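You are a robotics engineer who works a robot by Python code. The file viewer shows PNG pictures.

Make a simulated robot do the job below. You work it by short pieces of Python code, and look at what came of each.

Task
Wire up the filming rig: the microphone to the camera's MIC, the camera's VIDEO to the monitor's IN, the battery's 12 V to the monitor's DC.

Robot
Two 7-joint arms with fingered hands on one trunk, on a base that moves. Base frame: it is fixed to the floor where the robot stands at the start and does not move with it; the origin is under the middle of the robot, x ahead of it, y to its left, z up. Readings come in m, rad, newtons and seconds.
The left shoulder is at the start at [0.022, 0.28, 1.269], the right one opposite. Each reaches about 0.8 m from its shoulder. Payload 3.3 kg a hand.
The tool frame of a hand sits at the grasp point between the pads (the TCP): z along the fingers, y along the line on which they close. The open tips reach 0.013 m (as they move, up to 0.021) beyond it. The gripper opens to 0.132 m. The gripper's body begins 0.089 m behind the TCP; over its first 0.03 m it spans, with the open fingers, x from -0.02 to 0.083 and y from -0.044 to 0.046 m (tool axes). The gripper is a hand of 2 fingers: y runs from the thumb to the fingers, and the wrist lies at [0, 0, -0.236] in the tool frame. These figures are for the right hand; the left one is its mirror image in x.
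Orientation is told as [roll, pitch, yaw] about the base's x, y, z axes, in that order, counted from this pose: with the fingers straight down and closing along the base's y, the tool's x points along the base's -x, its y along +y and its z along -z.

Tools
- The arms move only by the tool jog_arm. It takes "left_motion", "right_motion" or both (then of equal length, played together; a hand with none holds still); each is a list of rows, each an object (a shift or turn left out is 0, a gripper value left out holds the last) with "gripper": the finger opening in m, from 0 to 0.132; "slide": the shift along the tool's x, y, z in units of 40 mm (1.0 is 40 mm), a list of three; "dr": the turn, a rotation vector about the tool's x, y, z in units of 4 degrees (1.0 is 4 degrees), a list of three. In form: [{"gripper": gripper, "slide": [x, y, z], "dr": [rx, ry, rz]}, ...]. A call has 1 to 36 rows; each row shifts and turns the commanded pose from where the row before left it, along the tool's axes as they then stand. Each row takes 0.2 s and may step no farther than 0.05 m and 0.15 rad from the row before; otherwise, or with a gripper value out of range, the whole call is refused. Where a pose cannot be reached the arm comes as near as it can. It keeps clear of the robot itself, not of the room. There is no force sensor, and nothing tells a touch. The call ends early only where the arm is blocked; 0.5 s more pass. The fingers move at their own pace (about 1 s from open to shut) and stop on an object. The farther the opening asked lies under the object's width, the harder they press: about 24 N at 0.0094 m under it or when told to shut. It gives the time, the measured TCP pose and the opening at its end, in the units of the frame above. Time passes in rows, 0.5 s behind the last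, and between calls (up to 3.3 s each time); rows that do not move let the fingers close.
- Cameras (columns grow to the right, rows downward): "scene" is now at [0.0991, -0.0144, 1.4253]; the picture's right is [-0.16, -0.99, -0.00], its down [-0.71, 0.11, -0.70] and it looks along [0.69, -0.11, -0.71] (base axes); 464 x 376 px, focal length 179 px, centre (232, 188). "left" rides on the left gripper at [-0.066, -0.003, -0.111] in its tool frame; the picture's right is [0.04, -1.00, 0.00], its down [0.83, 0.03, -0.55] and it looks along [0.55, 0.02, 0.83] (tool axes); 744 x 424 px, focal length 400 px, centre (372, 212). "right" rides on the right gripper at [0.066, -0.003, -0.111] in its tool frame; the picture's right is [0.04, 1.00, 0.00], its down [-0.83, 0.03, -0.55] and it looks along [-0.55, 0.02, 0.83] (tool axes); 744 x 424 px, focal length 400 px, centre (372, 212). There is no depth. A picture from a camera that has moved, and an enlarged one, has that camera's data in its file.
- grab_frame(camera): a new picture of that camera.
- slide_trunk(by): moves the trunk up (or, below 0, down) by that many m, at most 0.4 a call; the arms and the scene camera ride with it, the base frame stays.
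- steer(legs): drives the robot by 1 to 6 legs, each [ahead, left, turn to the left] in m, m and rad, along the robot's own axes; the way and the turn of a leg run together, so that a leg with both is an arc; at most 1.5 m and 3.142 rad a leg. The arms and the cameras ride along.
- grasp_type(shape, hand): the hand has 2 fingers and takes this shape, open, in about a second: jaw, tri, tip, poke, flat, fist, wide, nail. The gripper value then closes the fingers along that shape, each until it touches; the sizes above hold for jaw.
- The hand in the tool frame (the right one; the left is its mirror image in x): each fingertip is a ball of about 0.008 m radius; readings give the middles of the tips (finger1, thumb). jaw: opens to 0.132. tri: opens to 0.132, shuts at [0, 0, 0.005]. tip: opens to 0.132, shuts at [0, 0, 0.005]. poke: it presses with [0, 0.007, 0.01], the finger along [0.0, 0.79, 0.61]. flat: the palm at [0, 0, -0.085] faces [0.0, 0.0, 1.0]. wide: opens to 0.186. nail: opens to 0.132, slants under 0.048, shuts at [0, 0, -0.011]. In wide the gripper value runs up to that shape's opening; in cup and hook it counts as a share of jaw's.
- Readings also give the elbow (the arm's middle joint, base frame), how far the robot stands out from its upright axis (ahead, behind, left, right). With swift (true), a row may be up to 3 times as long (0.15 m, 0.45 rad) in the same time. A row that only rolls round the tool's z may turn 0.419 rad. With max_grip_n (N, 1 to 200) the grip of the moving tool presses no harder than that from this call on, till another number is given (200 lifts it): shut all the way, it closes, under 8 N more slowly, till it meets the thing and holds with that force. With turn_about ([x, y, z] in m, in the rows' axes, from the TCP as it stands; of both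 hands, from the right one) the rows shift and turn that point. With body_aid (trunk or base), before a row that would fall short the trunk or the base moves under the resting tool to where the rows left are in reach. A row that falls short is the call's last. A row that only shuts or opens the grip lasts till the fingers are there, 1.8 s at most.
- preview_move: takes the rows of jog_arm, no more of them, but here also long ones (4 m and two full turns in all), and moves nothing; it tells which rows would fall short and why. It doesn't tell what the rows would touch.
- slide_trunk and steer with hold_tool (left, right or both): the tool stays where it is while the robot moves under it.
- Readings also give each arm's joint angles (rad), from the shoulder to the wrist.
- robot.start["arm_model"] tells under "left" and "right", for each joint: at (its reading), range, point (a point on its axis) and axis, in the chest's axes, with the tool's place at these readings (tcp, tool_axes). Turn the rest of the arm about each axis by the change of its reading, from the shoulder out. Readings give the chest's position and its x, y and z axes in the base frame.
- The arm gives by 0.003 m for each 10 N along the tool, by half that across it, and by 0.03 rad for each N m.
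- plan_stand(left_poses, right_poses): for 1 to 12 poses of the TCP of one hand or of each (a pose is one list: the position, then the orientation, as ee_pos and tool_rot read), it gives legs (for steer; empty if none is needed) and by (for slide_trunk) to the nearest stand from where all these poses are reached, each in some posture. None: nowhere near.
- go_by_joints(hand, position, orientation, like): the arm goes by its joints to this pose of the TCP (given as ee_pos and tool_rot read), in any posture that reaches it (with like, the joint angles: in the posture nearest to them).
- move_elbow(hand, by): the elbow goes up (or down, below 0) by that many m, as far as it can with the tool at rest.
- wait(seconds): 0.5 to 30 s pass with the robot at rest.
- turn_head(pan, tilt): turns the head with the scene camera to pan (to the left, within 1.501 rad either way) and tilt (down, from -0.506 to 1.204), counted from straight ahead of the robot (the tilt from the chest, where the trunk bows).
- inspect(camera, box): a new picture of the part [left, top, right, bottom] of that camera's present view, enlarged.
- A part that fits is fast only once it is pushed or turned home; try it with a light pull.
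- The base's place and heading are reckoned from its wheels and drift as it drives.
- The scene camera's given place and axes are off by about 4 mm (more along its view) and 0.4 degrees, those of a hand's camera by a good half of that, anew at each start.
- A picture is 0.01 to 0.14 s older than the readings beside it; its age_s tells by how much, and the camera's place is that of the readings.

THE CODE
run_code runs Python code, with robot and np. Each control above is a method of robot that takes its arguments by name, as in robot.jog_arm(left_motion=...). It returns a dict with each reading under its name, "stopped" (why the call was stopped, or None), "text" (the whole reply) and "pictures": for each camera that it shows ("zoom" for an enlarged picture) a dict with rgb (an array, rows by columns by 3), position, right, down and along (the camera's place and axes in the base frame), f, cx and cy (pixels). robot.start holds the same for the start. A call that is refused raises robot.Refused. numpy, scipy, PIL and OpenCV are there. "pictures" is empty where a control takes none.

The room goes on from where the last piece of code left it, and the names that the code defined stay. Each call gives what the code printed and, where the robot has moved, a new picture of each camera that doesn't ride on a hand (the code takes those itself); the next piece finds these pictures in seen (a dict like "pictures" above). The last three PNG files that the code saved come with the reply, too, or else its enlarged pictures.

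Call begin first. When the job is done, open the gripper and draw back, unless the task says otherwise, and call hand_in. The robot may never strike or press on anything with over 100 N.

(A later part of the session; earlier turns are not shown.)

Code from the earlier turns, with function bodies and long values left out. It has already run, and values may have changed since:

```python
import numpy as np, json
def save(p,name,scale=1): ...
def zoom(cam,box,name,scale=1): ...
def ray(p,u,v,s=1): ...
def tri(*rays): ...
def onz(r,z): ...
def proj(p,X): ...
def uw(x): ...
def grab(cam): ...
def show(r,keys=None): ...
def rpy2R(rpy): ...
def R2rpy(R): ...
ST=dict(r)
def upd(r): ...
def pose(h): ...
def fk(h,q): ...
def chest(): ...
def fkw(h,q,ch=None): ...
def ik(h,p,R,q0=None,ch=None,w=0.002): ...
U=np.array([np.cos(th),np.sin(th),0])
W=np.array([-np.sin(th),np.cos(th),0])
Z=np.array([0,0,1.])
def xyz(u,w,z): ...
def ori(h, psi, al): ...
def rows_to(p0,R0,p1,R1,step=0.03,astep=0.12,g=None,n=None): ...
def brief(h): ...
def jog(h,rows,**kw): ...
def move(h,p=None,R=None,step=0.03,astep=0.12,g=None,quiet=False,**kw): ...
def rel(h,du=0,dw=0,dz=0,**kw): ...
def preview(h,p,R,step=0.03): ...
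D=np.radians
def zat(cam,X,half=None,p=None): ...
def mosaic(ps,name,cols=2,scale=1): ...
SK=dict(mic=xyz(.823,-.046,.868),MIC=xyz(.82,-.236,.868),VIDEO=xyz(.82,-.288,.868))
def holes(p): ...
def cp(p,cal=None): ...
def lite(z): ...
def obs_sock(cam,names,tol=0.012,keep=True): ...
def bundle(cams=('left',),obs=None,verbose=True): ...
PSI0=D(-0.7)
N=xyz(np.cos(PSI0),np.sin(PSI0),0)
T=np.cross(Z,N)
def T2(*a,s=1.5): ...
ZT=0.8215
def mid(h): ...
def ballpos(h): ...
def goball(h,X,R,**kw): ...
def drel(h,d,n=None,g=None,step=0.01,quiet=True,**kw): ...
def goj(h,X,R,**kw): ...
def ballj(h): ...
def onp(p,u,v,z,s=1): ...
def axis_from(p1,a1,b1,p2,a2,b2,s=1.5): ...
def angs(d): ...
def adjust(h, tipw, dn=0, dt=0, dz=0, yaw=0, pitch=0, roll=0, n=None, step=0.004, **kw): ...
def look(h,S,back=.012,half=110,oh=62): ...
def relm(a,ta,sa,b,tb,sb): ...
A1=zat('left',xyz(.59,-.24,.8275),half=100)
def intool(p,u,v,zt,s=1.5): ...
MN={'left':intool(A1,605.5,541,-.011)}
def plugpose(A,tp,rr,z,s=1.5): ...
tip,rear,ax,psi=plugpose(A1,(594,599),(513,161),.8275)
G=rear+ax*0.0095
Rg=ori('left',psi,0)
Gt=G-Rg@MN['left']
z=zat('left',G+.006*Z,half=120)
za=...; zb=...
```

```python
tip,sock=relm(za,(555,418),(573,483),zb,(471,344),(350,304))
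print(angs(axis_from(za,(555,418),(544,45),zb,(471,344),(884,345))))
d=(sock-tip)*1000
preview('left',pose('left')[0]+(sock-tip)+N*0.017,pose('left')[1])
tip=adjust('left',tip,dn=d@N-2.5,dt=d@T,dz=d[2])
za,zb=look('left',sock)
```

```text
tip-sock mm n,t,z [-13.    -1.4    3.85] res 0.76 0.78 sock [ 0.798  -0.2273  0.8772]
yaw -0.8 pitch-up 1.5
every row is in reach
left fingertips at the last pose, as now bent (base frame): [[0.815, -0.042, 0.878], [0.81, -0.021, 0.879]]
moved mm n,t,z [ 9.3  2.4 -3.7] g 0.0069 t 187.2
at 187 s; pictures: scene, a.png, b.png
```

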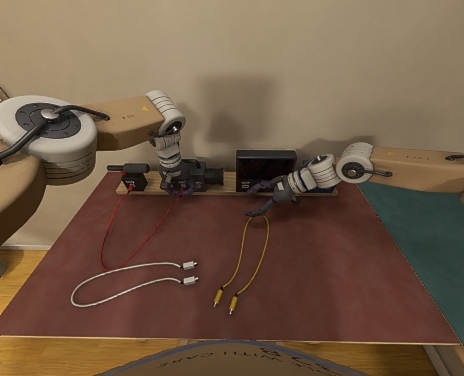

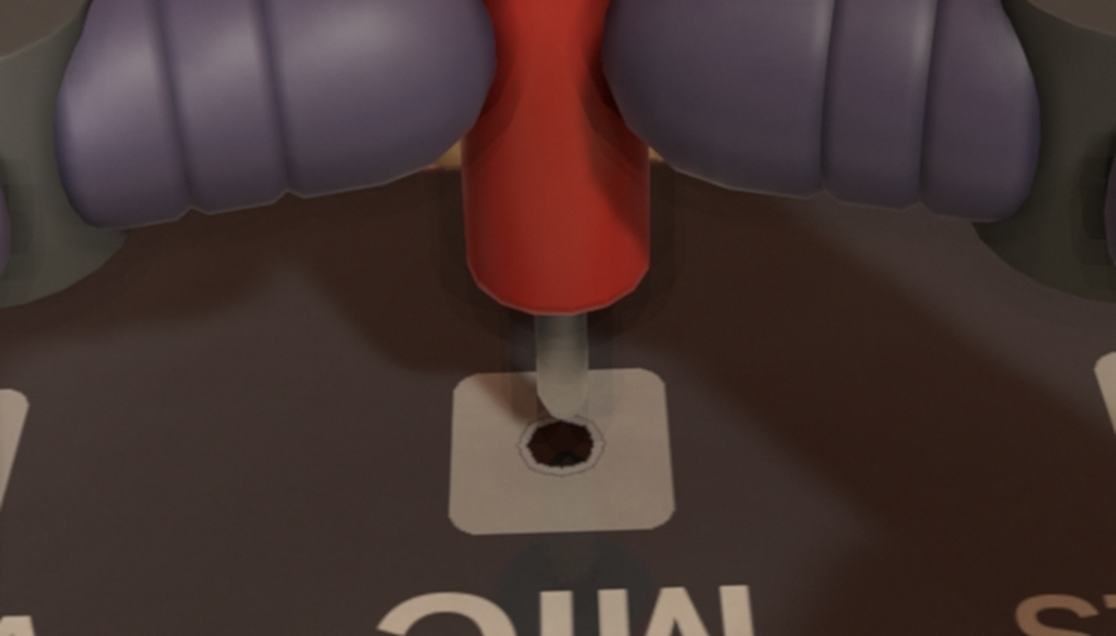

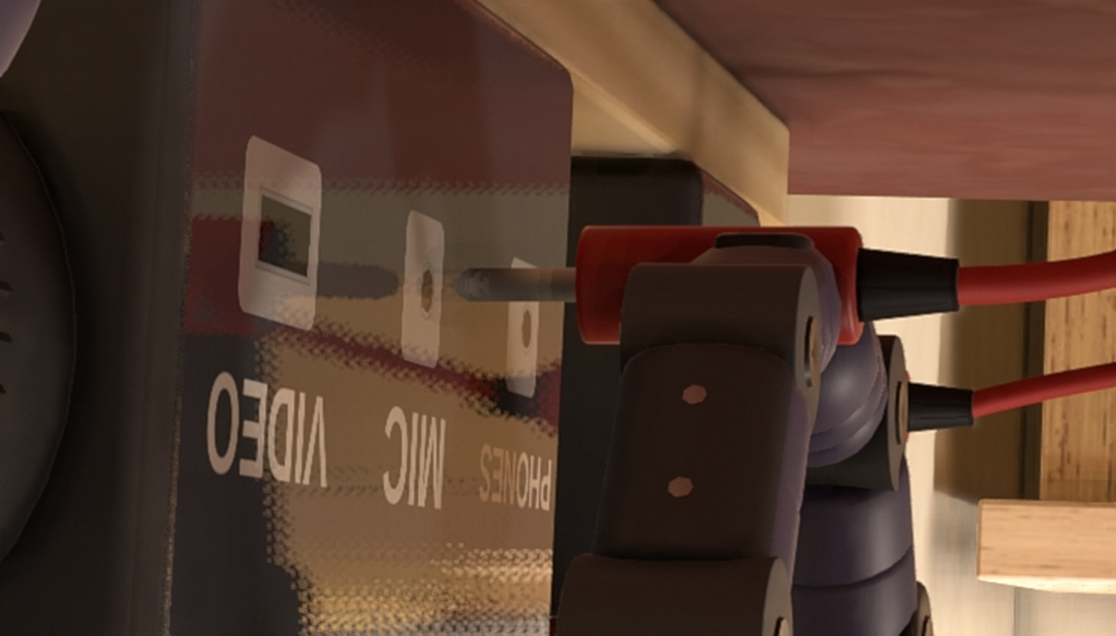

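```python
tip,sock=relm(za,(563,409),(561,443),zb,(453,285),(427,290))
d=(sock-tip)*1000
tip=adjust('left',tip,dn=d@N-1,dt=d@T,dz=d[2])
tip=adjust('left',tip,dn=4.5,step=.0015)
za,zb=look('left',sock)
```

```text
tip-sock mm n,t,z [-2.63  0.24 -0.62] res 0.6 0.59 sock [ 0.799  -0.2277  0.8763]
moved mm n,t,z [2.5 0.7 2.1] g 0.0069 t 187.8
moved mm n,t,z [ 4.7 -1.  -1.2] g 0.0069 t 188.8
at 189 s; pictures: scene, a.png, b.png
```

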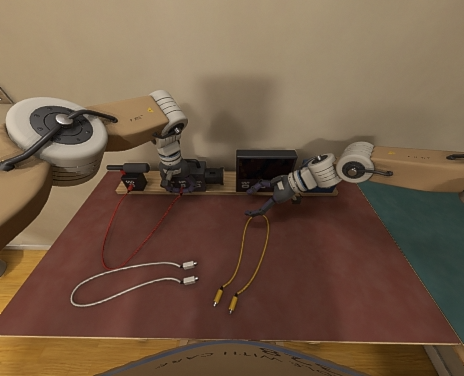

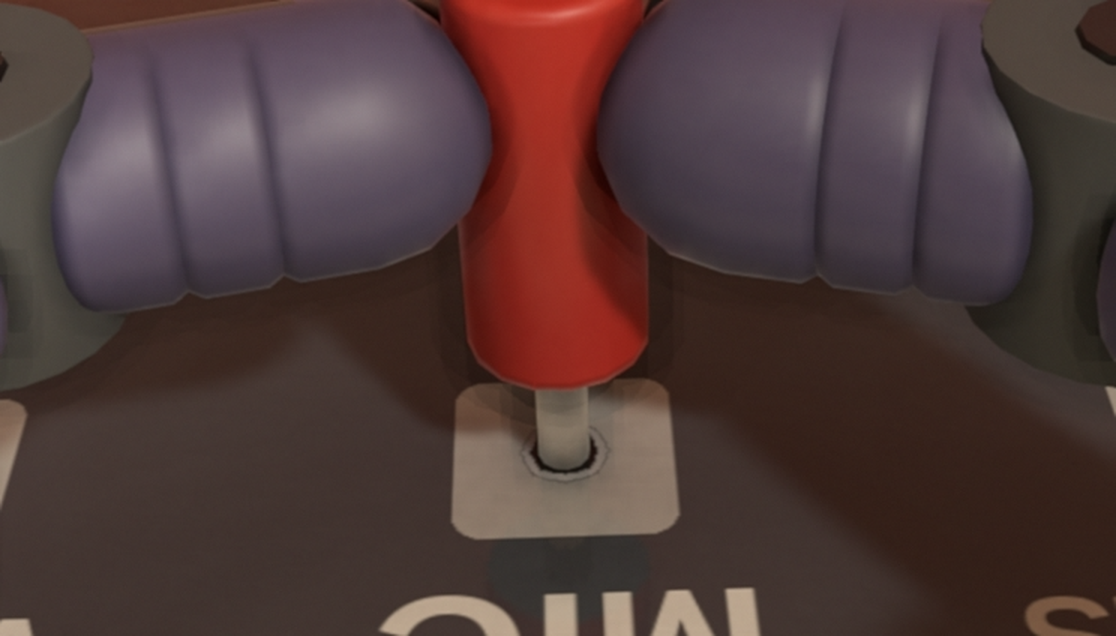

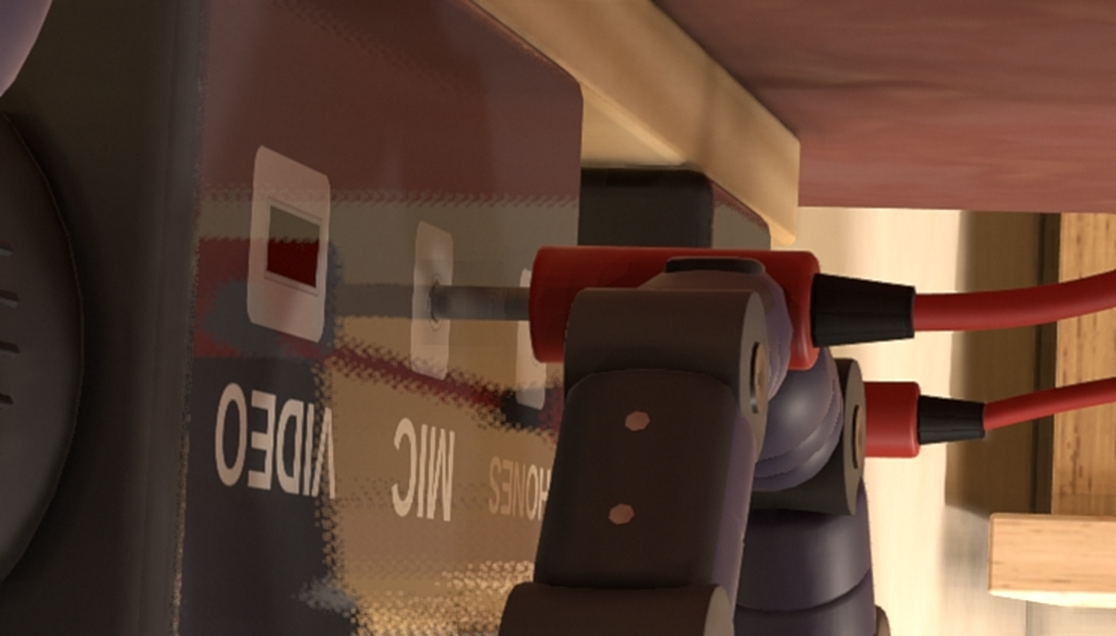

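```python
tip=adjust('left',tip,dn=1,step=.0015)
jog('left',[{'gripper':0.0}],max_grip_n=20); print(ST['left_gripper_width'])
tip=adjust('left',tip,dn=11,dz=.5,step=.002)
za,zb=look('left',sock); brief('left')
```

```text
moved mm n,t,z [ 1.  -0.1 -0.3] g 0.0069 t 189.2
0.005
moved mm n,t,z [ 6.3  0.8 -0.2] g 0.0044 t 191.5
left uwz [ 0.7754 -0.2279  0.8675] rpy [  -0.1    0.9 -180.8] g 0.0044 q [1.679, -0.188, -2.48, 0.466, -1.11, 0.831, 0.81] t 191.5 stopped None
at 192 s; pictures: scene, a.png, b.png
```

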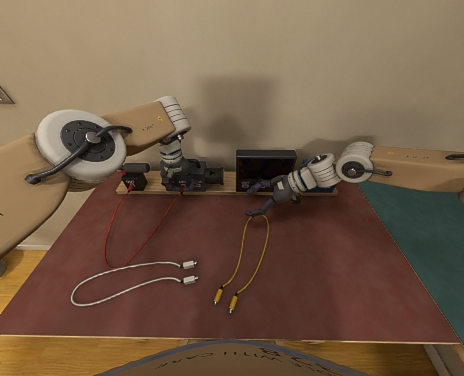

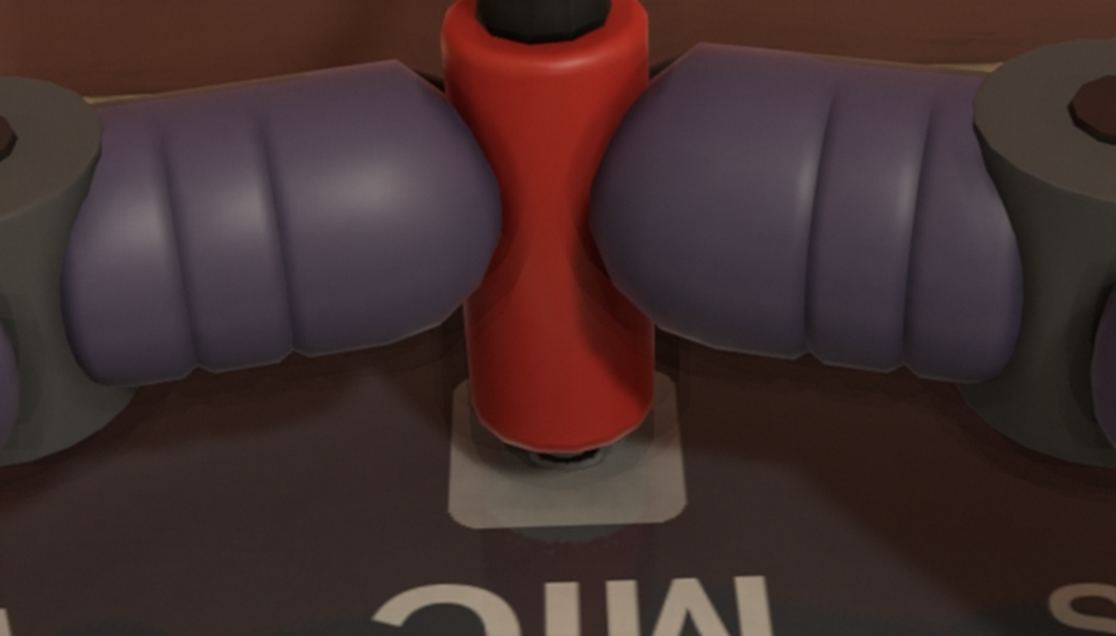

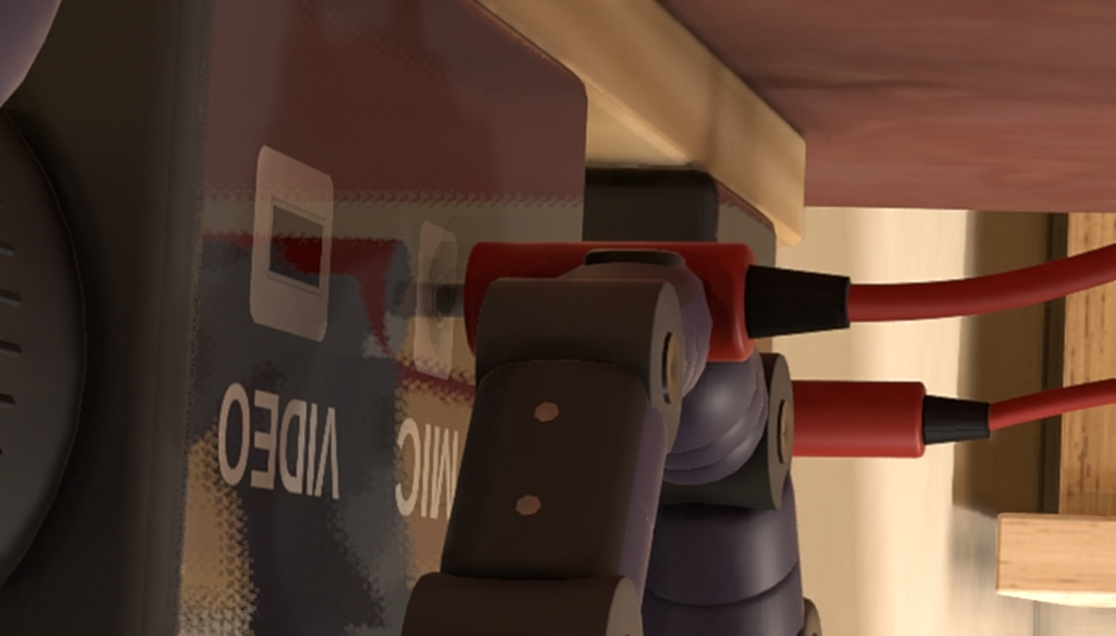

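```python
tip=adjust('left',pose('left')[0]+.006*Z,dn=5.5,pitch=1.2,step=.0015)
za,zb=look('left',sock); brief('left')
```

```text
moved mm n,t,z [ 6.1 -0.9  0.7] g 0.0044 t 192.6
left uwz [ 0.7815 -0.2289  0.8682] rpy [  -0.1    1.7 -180.7] g 0.0044 q [1.672, -0.197, -2.503, 0.449, -1.086, 0.84, 0.826] t 192.6 stopped None
at 193 s; pictures: scene, a.png, b.png
```

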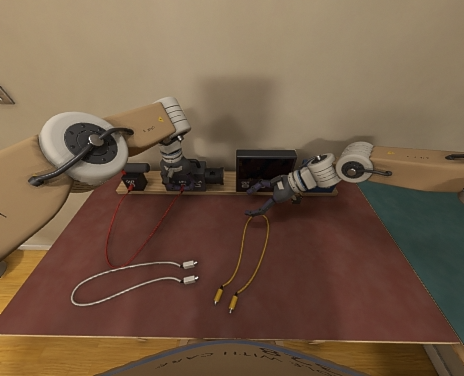

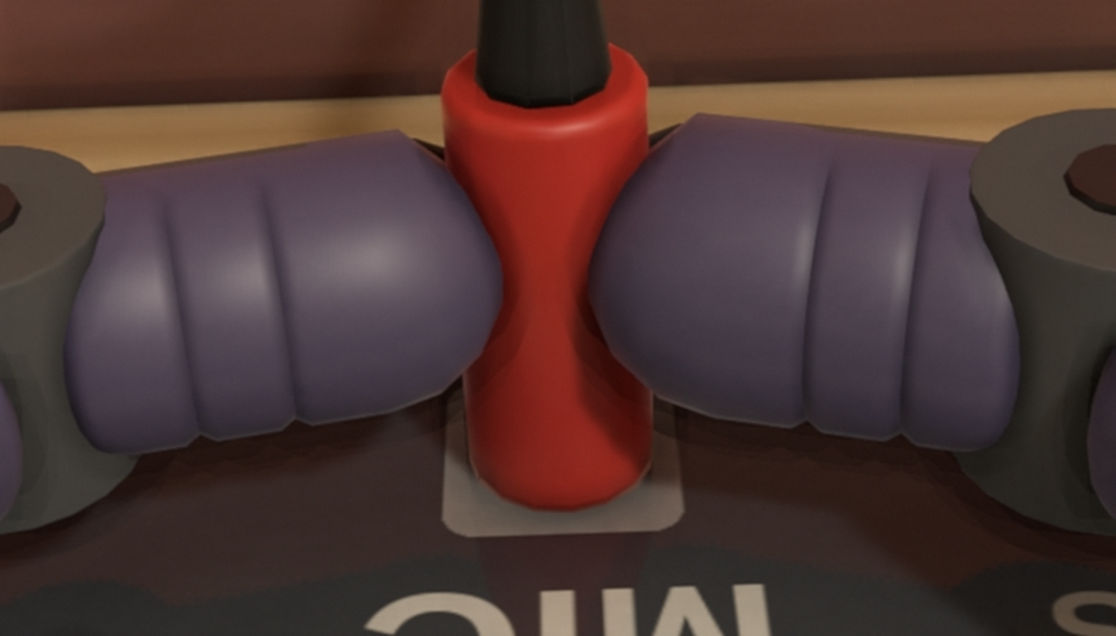

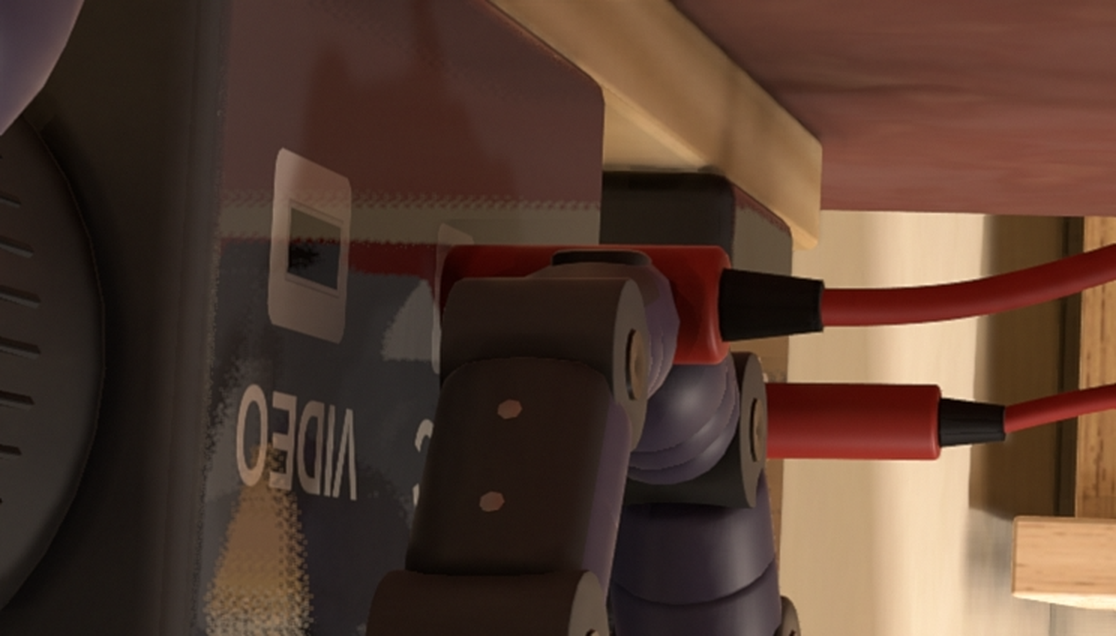

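```python
def finish(h,sock,unload=4,op=.022,regrip=True):
    o='right' if h=='left' else 'left'; t=pose(h)[0]
    adjust(h,t,dn=1.2,step=.0015)
    b1=zat(o,sock-N*.012)
    adjust(h,t,dn=-unload,step=.002)
    jog(h,[{'gripper':op-.004}]); jog(h,[{'gripper':0.0}],max_grip_n=3)
    adjust(h,t,dn=-4,step=.002)
    b2=zat(o,sock-N*.012)
    jog(h,[{'gripper':op}])
    adjust(h,t,dn=-15,dz=35,step=.012)
    b3=zat(o,sock-N*.012); a3=zat(h,sock-N*.012,half=100)
    mosaic([b1,b2,b3,a3],'a.png')
finish('left',sock)
```

```text
moved mm n,t,z [2.3 0.4 0.7] g 0.0044 t 193.1
moved mm n,t,z [0.1 0.1 0. ] g 0.0043 t 193.8
moved mm n,t,z [-4.7 -0.2  1.2] g 0.0066 t 196.5
moved mm n,t,z [-15.7  -0.3  36.3] g 0.0202 t 199.0
at 199 s; pictures: scene, a.png
```

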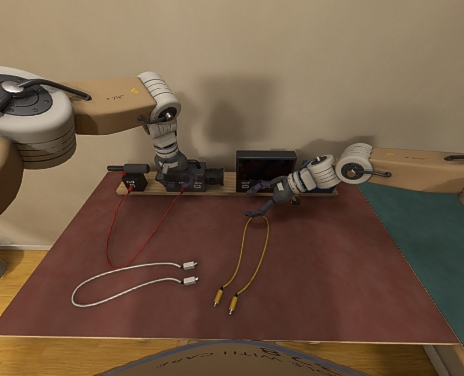

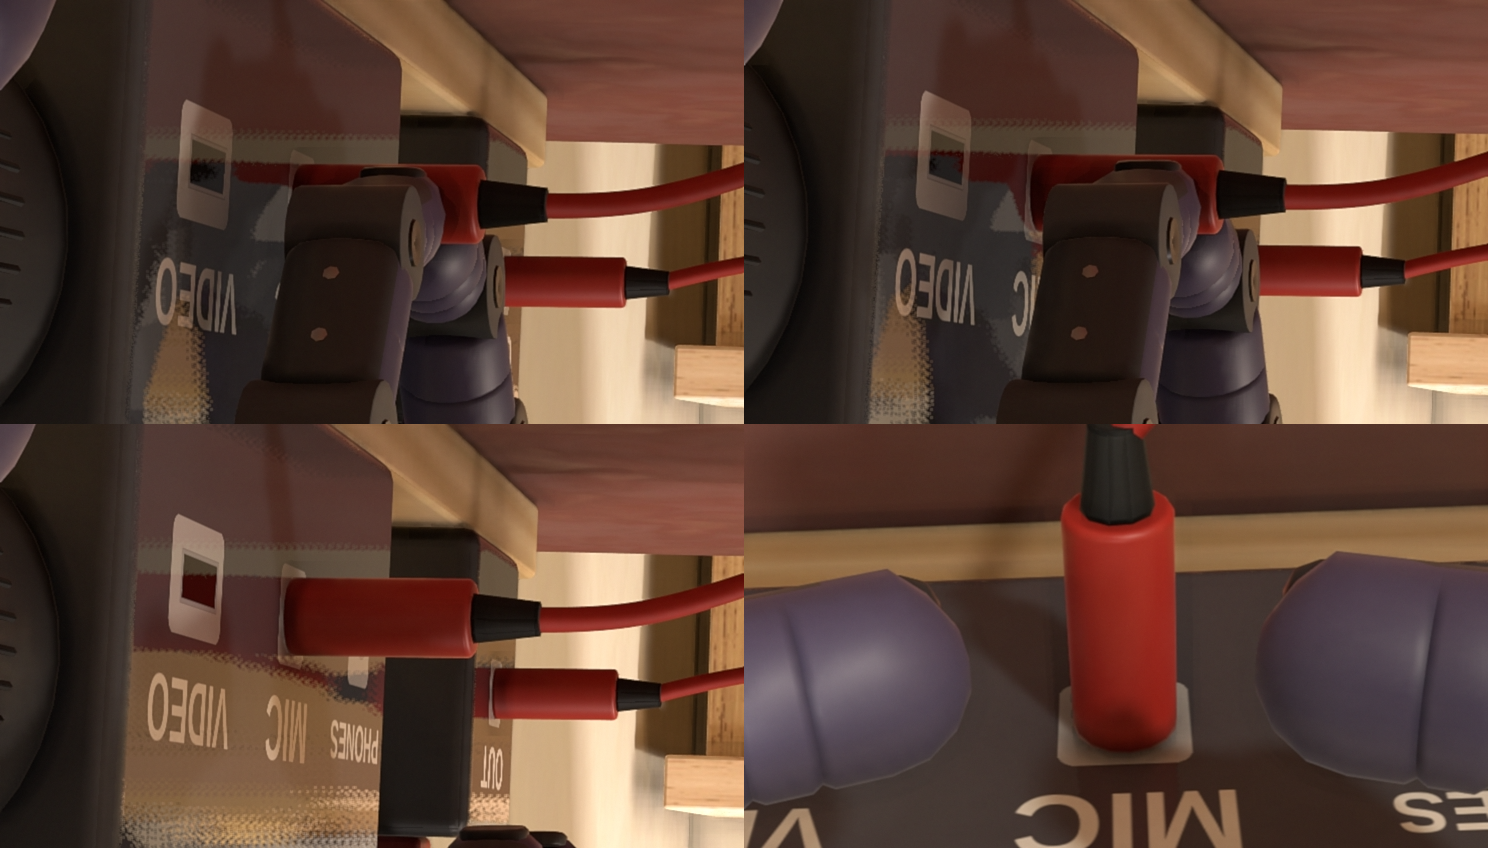

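```python
move('left',xyz(.70,-.23,.94),ori('left',D(-20),0))
upd(robot.grasp_type(shape='jaw',hand='left')); jog('left',[{'gripper':0.035}])
move('right',xyz(.56,-.46,.89),ori('right',D(90),D(42)),g=.07)
move('left',xyz(.515,-.27,.90),ori('left',D(-85),0))
X=xyz(.51,-.295,.832)
A1=zat('left',X,half=110); save(A1,'a.png',1.5); A2=zat('right',X,half=90); save(A2,'b.png',1.5)
```

```text
left uwz [ 0.7    -0.2294  0.9388] rpy [  0.1  -0.1 160. ] g 0.0205 q [1.969, 0.169, -2.054, 1.319, -1.253, 0.456, 0.777] t 200.6 stopped None
right uwz [ 0.5581 -0.458   0.8913] rpy [  0.2 -41.8  89.7] g 0.0696 q [1.618, 0.702, -1.906, 2.136, -0.569, -0.017, -0.22] t 206.0 stopped None
left uwz [ 0.5153 -0.27    0.8994] rpy [ 0.1  0.2 94.9] g 0.0341 q [1.984, 0.211, -1.923, 2.225, -1.131, 0.138, 0.485] t 208.6 stopped None
at 209 s; pictures: scene, a.png, b.png
```

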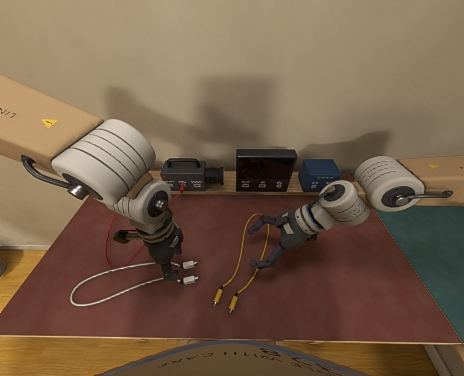

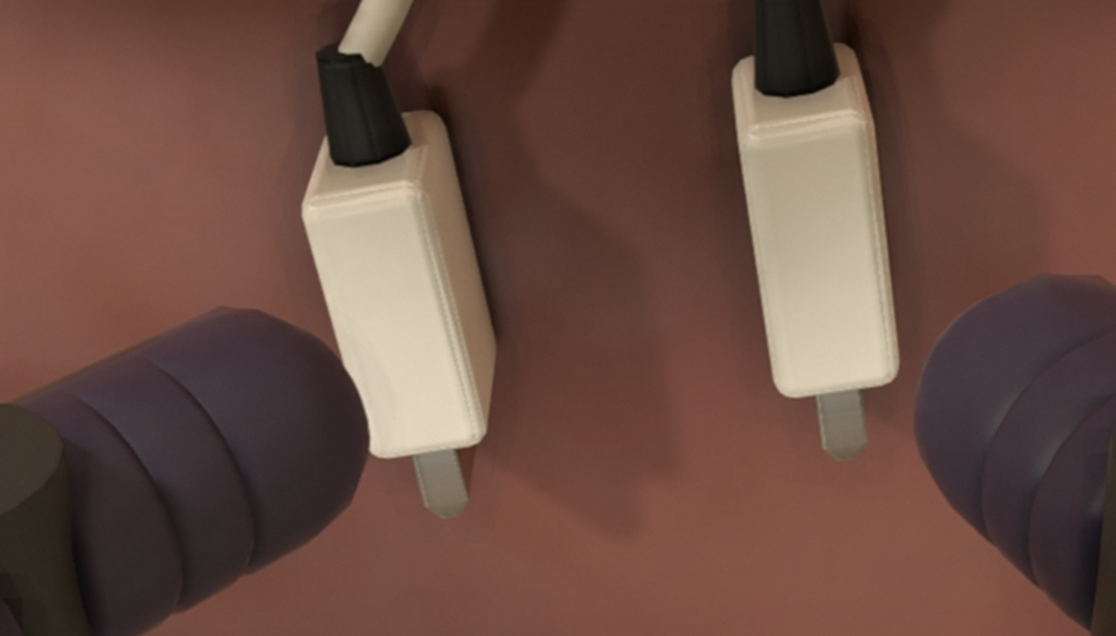

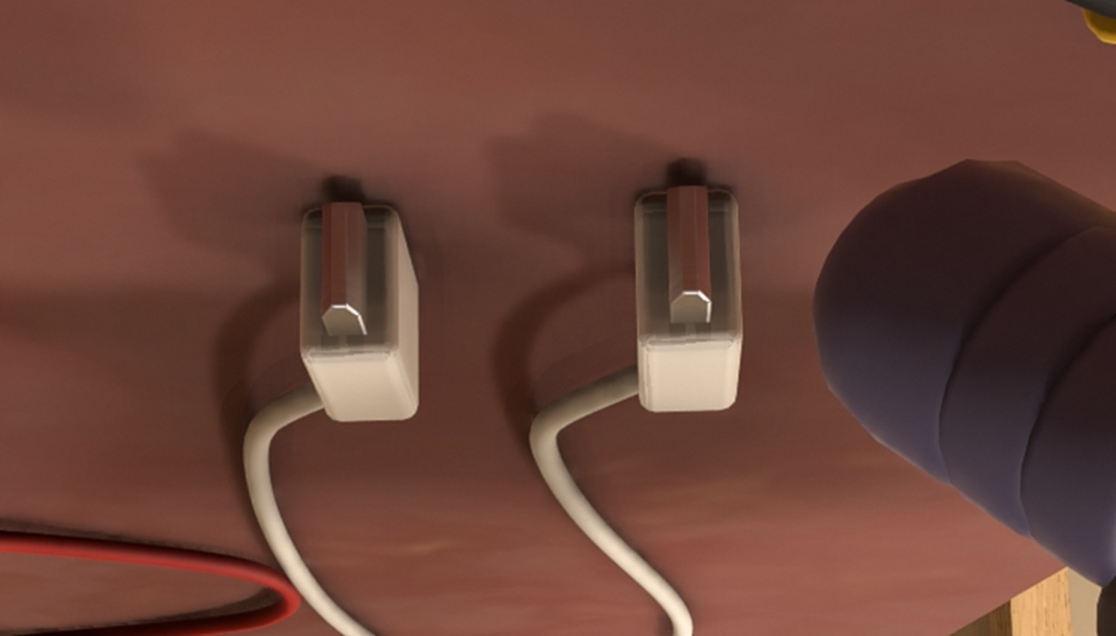

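```python
def m2(a,b): return T2((A1,*a),(A2,*b))
WP={}
for n,cs in dict(near=[((370,458),(742,340)),((487,443),(637,345)),((303,208),(736,409)),((420,187),(642,412))],far=[((777,398),(398,350)),((900,383),(301,354)),((742,130),(418,419)),((870,112),(330,422))]).items():
    c=[m2(*x) for x in cs]; print(n,[(uw(x).round(4),e[0].round(4)) for x,e in c])
    c=np.array([x for x,e in c]); ax=c[:2].mean(0)-c[2:].mean(0); WP[n]=(c.mean(0),np.arctan2(ax@W,ax@U))
    print('thick',np.linalg.norm(c[0]-c[1]),np.linalg.norm(c[2]-c[3]),'len',np.linalg.norm(ax),'centre',uw(c.mean(0)),np.degrees(WP[n][1]))
print(uw(m2((843,459),(342,304))[0]),uw(m2((446,517),(691,291))[0]))
```

```text
near [(array([ 0.4913, -0.3087,  0.8401]), np.float64(0.001)), (array([ 0.5028, -0.3063,  0.8404]), np.float64(0.0008)), (array([ 0.4858, -0.2825,  0.8404]), np.float64(0.0013)), (array([ 0.4968, -0.2798,  0.8406]), np.float64(0.0009))]
thick 0.01182847805879794 0.011288292968103 len 0.02696271151048297 centre [ 0.4942 -0.2943  0.8404] -77.71968027522863
far [(array([ 0.5303, -0.3002,  0.8401]), np.float64(0.0011)), (array([ 0.5417, -0.2978,  0.8404]), np.float64(0.0011)), (array([ 0.5248, -0.2731,  0.8406]), np.float64(0.0013)), (array([ 0.536 , -0.2709,  0.8408]), np.float64(0.0012))]
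thick 0.011668419703423754 0.011345037177201204 len 0.02756889826131205 centre [ 0.5332 -0.2855  0.8405] -78.26963540482033
[ 0.5377 -0.3082  0.8374] [ 0.4987 -0.3169  0.8373]
at 209 s; pictures: none, as the robot has not moved
```

```python
MIDJ=np.array([0.0003,-0.0015,0.005])
psiw=WP['far'][1]; axw=np.cos(psiw)*U+np.sin(psiw)*W; sd=np.cross(Z,axw)
M=0.5*(WP['far'][0]+WP['near'][0]); Cf=WP['far'][0].copy(); Cn=WP['near'][0].copy()
Rp=ori('left',psiw+np.pi/2,0)
jog('left',[{'gripper':0.0}],max_grip_n=5)
X=Cf-sd*0.0195; X[2]=ZT+0.017
goj('left',X+0.04*Z,Rp); goj('left',X+0.015*Z,Rp,step=.01); goj('left',X,Rp,step=.006)
b0=zat('right',M,half=110)
drel('left',sd*0.013,step=.003)
b1=zat('right',M,half=110)
drel('left',sd*0.005+0.004*Z,step=.003)
b2=zat('right',M,half=110)
mosaic([b0,b1,b2,grab('left')],'a.png')
```

```text
left uwz [ 0.5139 -0.2919  0.884 ] rpy [   0.3    0.1 -167.8] g 0.0 q [1.876, 0.152, -1.857, 2.164, -1.215, 0.089, 2.194] t 213.7 stopped None
left uwz [ 0.5147 -0.291   0.8573] rpy [  -0.2    0.  -168.6] g 0.0 q [1.817, 0.12, -1.929, 2.122, -1.183, 0.017, 2.161] t 214.8 stopped None
left uwz [ 0.5141 -0.2911  0.8432] rpy [  -0.2    0.  -168.6] g 0.0 q [1.782, 0.113, -1.953, 2.103, -1.175, -0.021, 2.143] t 216.1 stopped None
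at 219 s; pictures: scene, a.png
```

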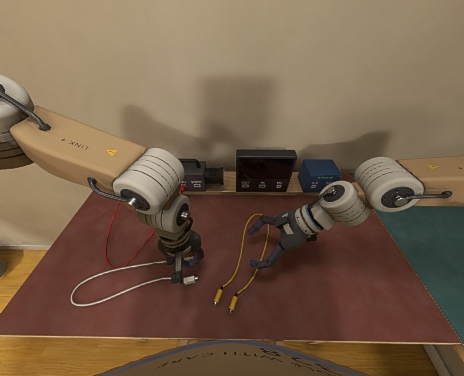

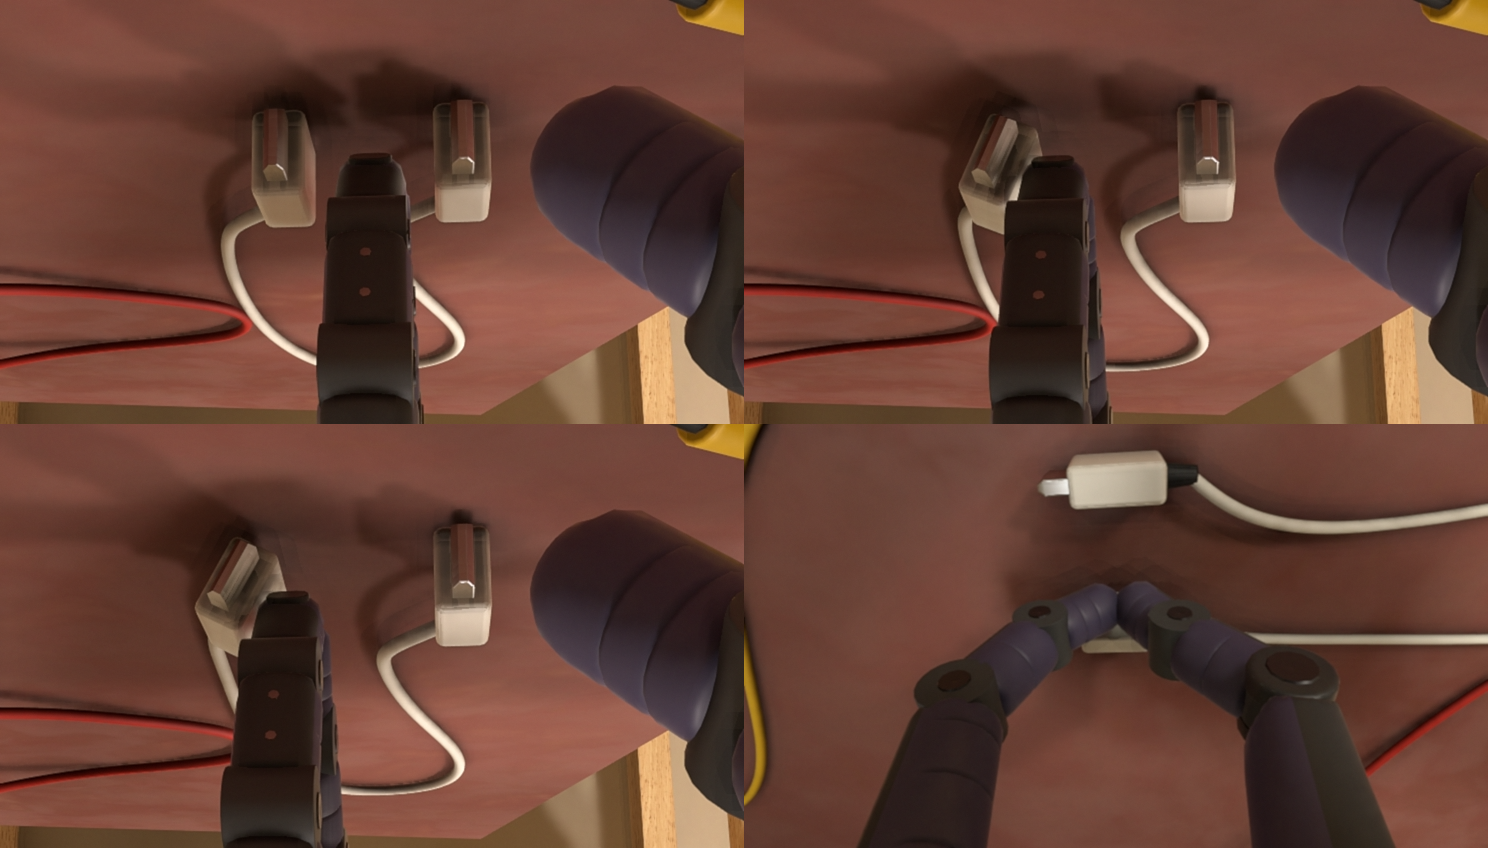

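```python
drel('left',sd*0.006,step=.003)
b0=zat('right',M,half=110)
drel('left',sd*0.006+0.001*Z,step=.003)
b1=zat('right',M,half=110)
drel('left',0.015*Z,step=.005)
b2=zat('right',M,half=110)
mosaic([b0,b1,b2,grab('left')],'a.png')
```

```text
at 222 s; pictures: scene, a.png
```

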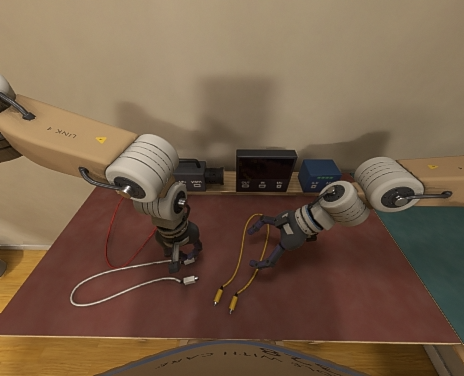

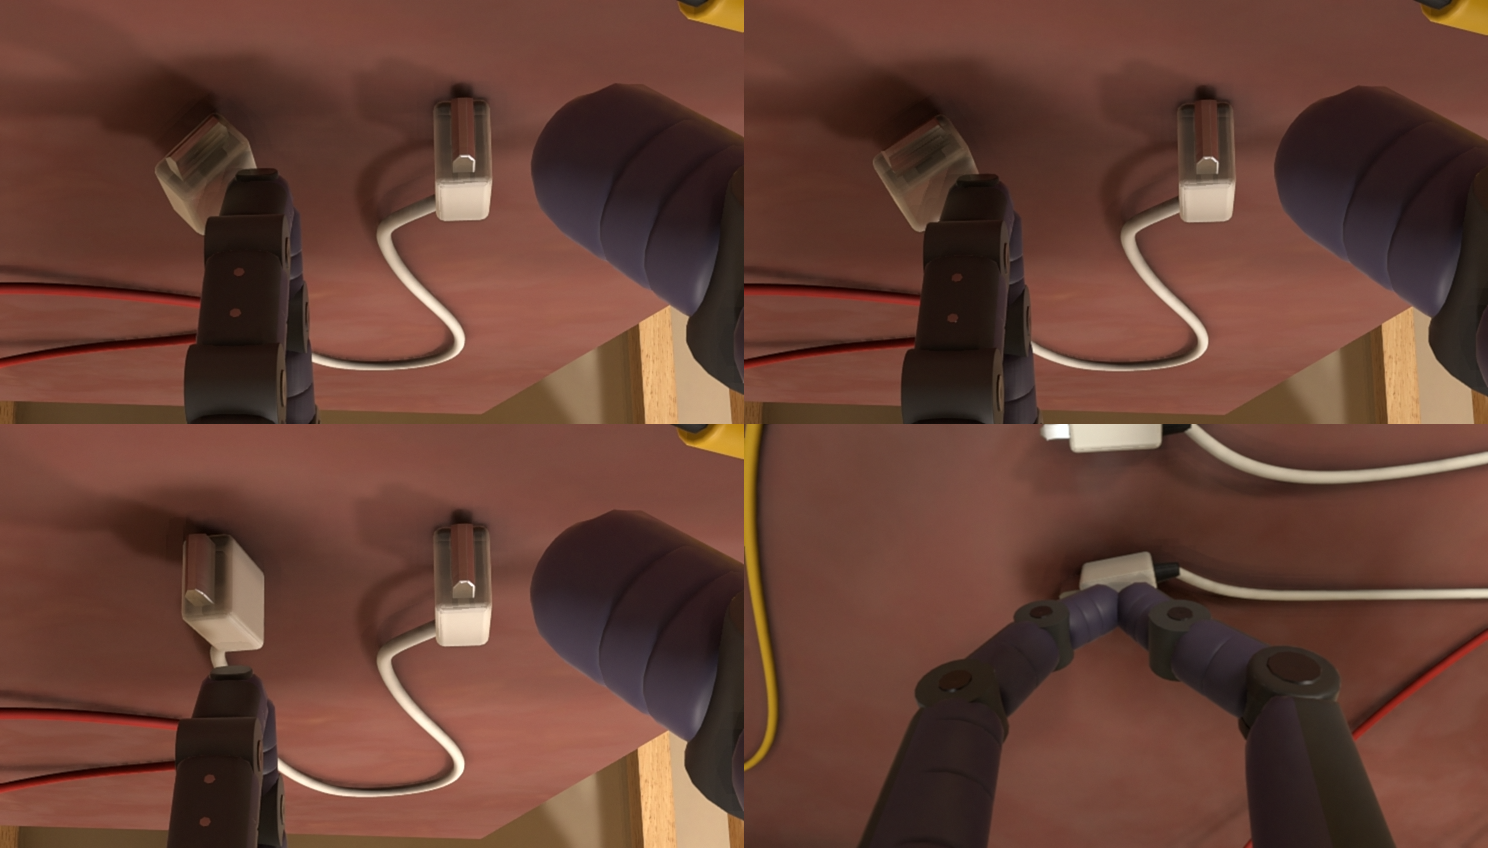

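```python
drel('left',0.03*Z-sd*0.015,step=.015)
A1=zat('left',Cf+sd*.012,half=110); save(A1,'a.png',1.5); A2=zat('right',Cf,half=90); save(A2,'b.png',1.5)
```

```text
at 223 s; pictures: scene, a.png, b.png
```

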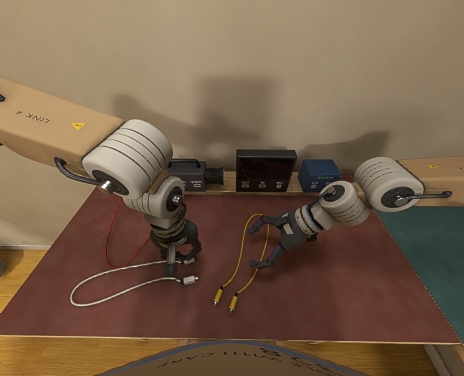

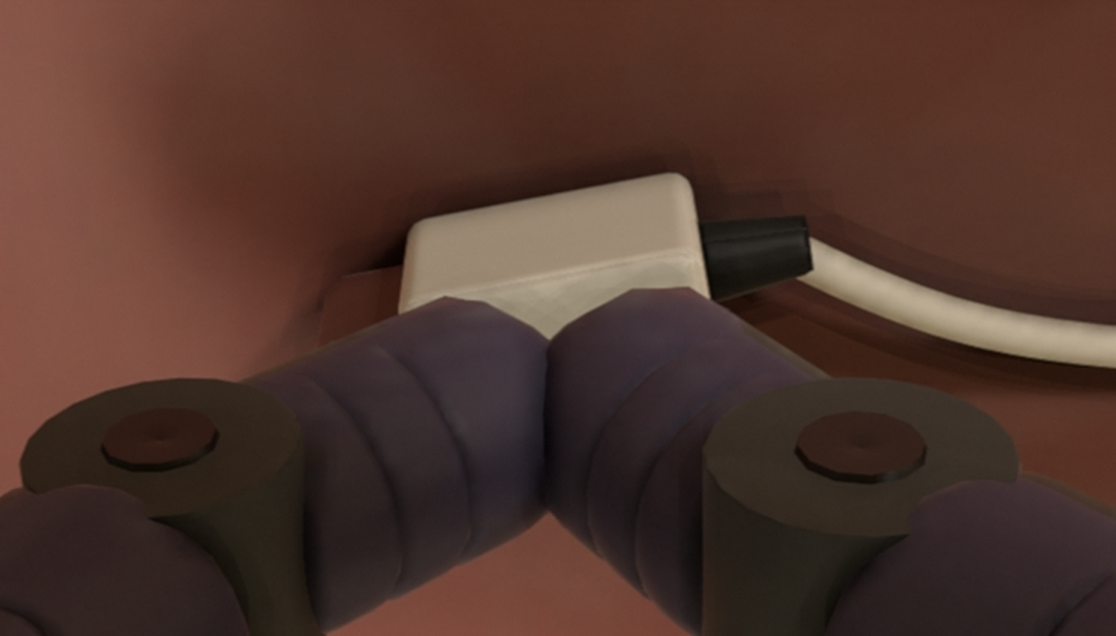

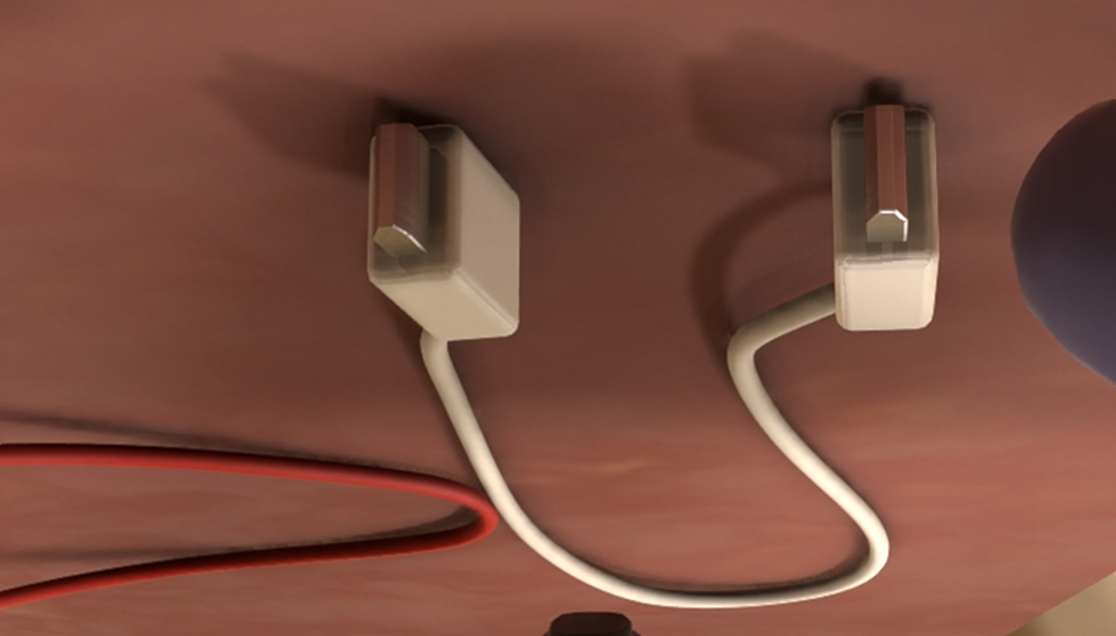

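```python
c=np.array([onp(A2,*x,.8395,1.5) for x in [(369,278),(455,270),(519,335),(440,338)]]); print([uw(x) for x in c])
print(uw(onp(A1,399,305,.8405,1.5)),uw(onp(A1,700,247,.8405,1.5)))
e0=onp(A1,399,305,.8405,1.5); e1=onp(A1,700,247,.8405,1.5); axw=(e0-e1)/np.linalg.norm(e0-e1); psiw=np.arctan2(axw@W,axw@U); sd=np.cross(Z,axw)
Cf=0.5*(e0+e1)+sd*0.006; print(uw(Cf),np.degrees(psiw))
Rp=ori('left',psiw+np.pi/2,0)
X=Cf+sd*0.019; X[2]=ZT+0.017
goj('left',X+0.03*Z,Rp); goj('left',X,Rp,step=.008)
drel('left',-sd*0.016,step=.003)
b0=zat('right',M,half=110)
drel('left',-sd*0.009+0.005*Z,step=.003)
b1=zat('right',M,half=110)
drel('left',-sd*0.012,step=.003)
b2=zat('right',M,half=110); print(uw(ballj('left')))
mosaic([b0,b1,b2,grab('left')],'a.png')
```

```text
[array([ 0.5559, -0.2917,  0.8395]), array([ 0.5457, -0.296 ,  0.8395]), array([ 0.5357, -0.269 ,  0.8395]), array([ 0.546 , -0.2664,  0.8395])]
[ 0.5474 -0.2973  0.8405] [ 0.5376 -0.2718  0.8405]
[ 0.5481 -0.2824  0.8405] -69.01425723987951
left uwz [ 0.566  -0.2761  0.8713] rpy [  -0.1   -0.1 -158.8] g 0.0 q [1.85, 0.201, -1.93, 1.955, -1.196, 0.113, 2.094] t 224.2 stopped None
left uwz [ 0.5672 -0.2784  0.8443] rpy [   0.     0.1 -158.9] g 0.0 q [1.782, 0.185, -1.967, 1.916, -1.171, 0.047, 2.068] t 225.5 stopped None
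[ 0.5338 -0.29    0.8444]
at 229 s; pictures: scene, a.png
```

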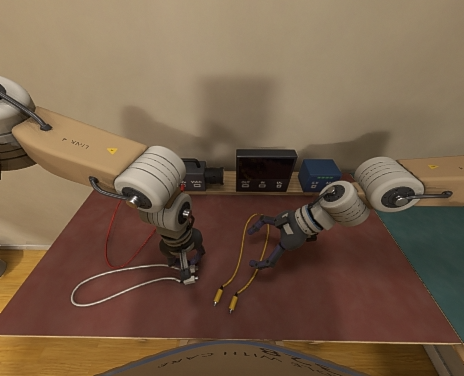

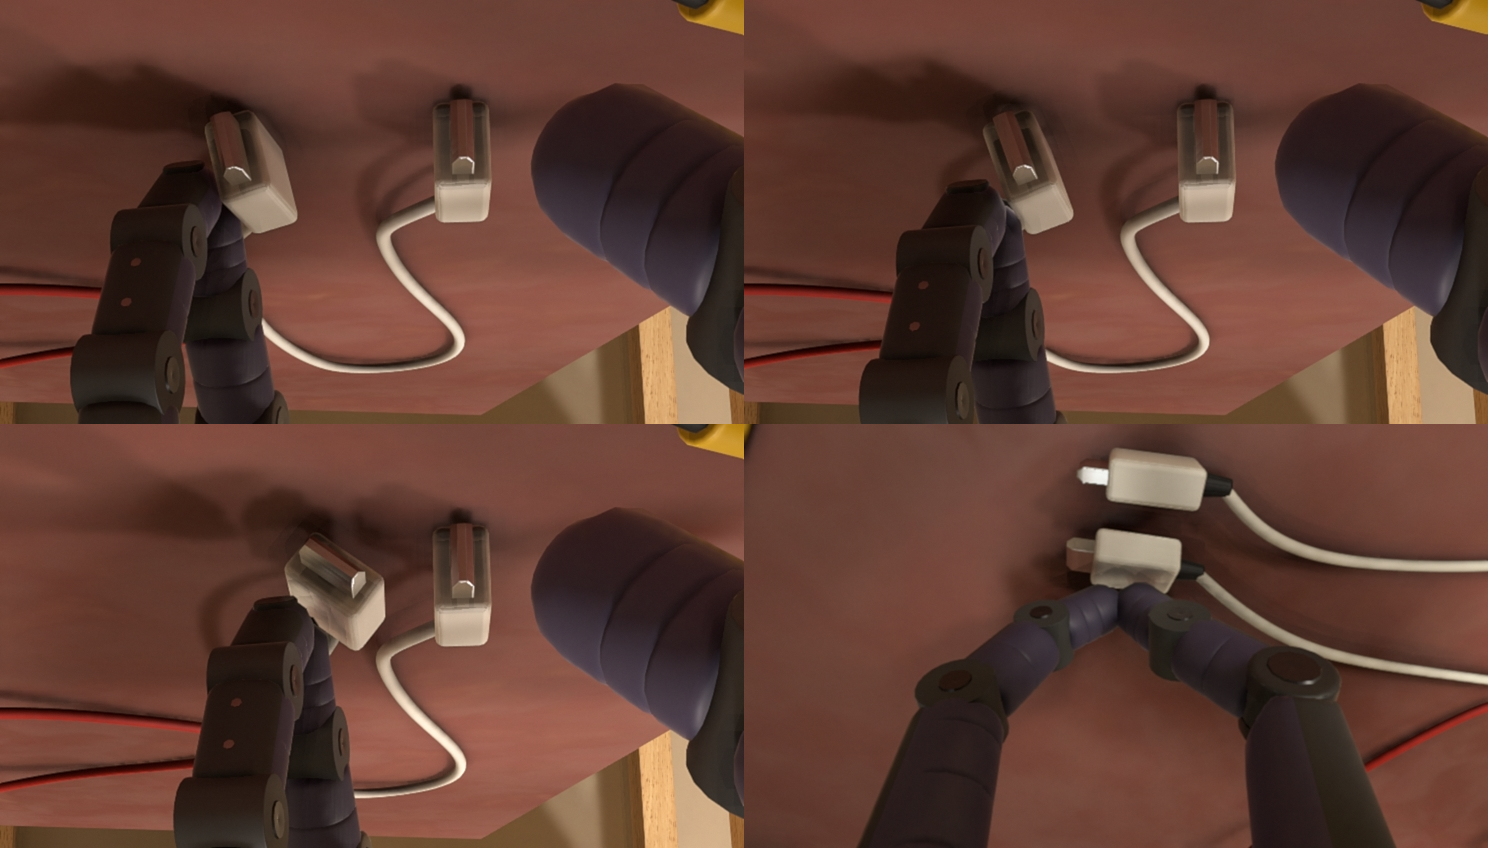

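```python
drel('left',-sd*0.006-.001*Z,step=.003)
b0=zat('right',M,half=110)
drel('left',-sd*0.006,step=.003)
b1=zat('right',M,half=110); print(uw(ballj('left')))
mosaic([b0,b1],'a.png')
```

```text
[ 0.5219 -0.2937  0.8435]
at 231 s; pictures: scene, a.png
```

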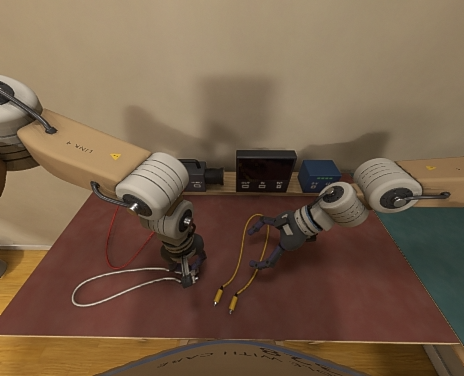

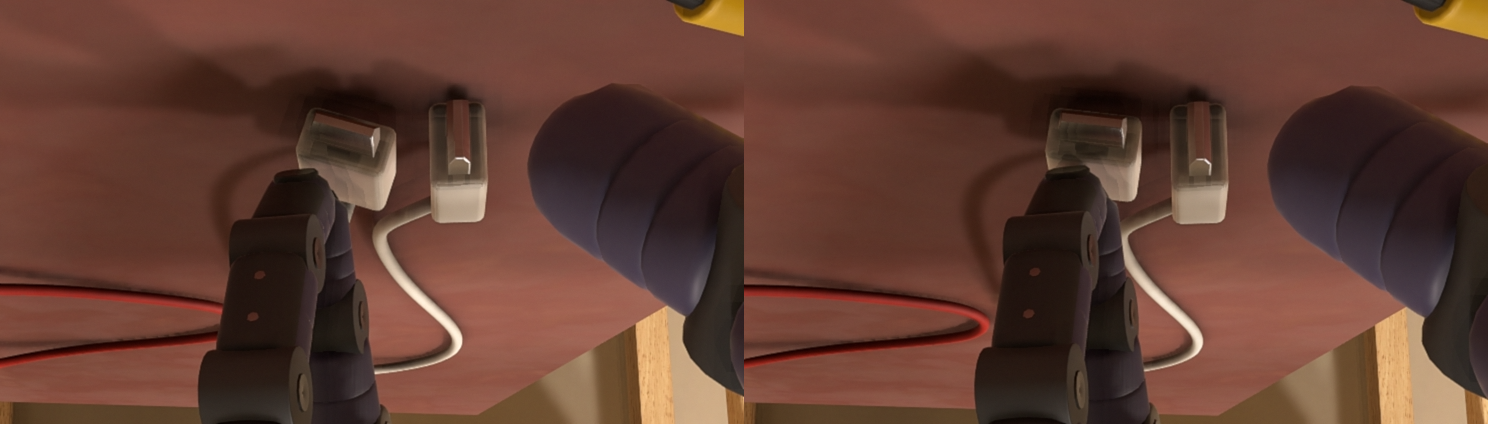

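```python
drel('left',-sd*0.002-.0015*Z,step=.003); upd(robot.wait(seconds=3))
b0=zat('right',M,half=110)
drel('left',.003*Z,step=.001)
b1=zat('right',M,half=110)
drel('left',.003*Z,step=.001)
b2=zat('right',M,half=110)
mosaic([b0,b1,b2,grab('left')],'a.png')
```

```text
at 236 s; pictures: scene, a.png
```

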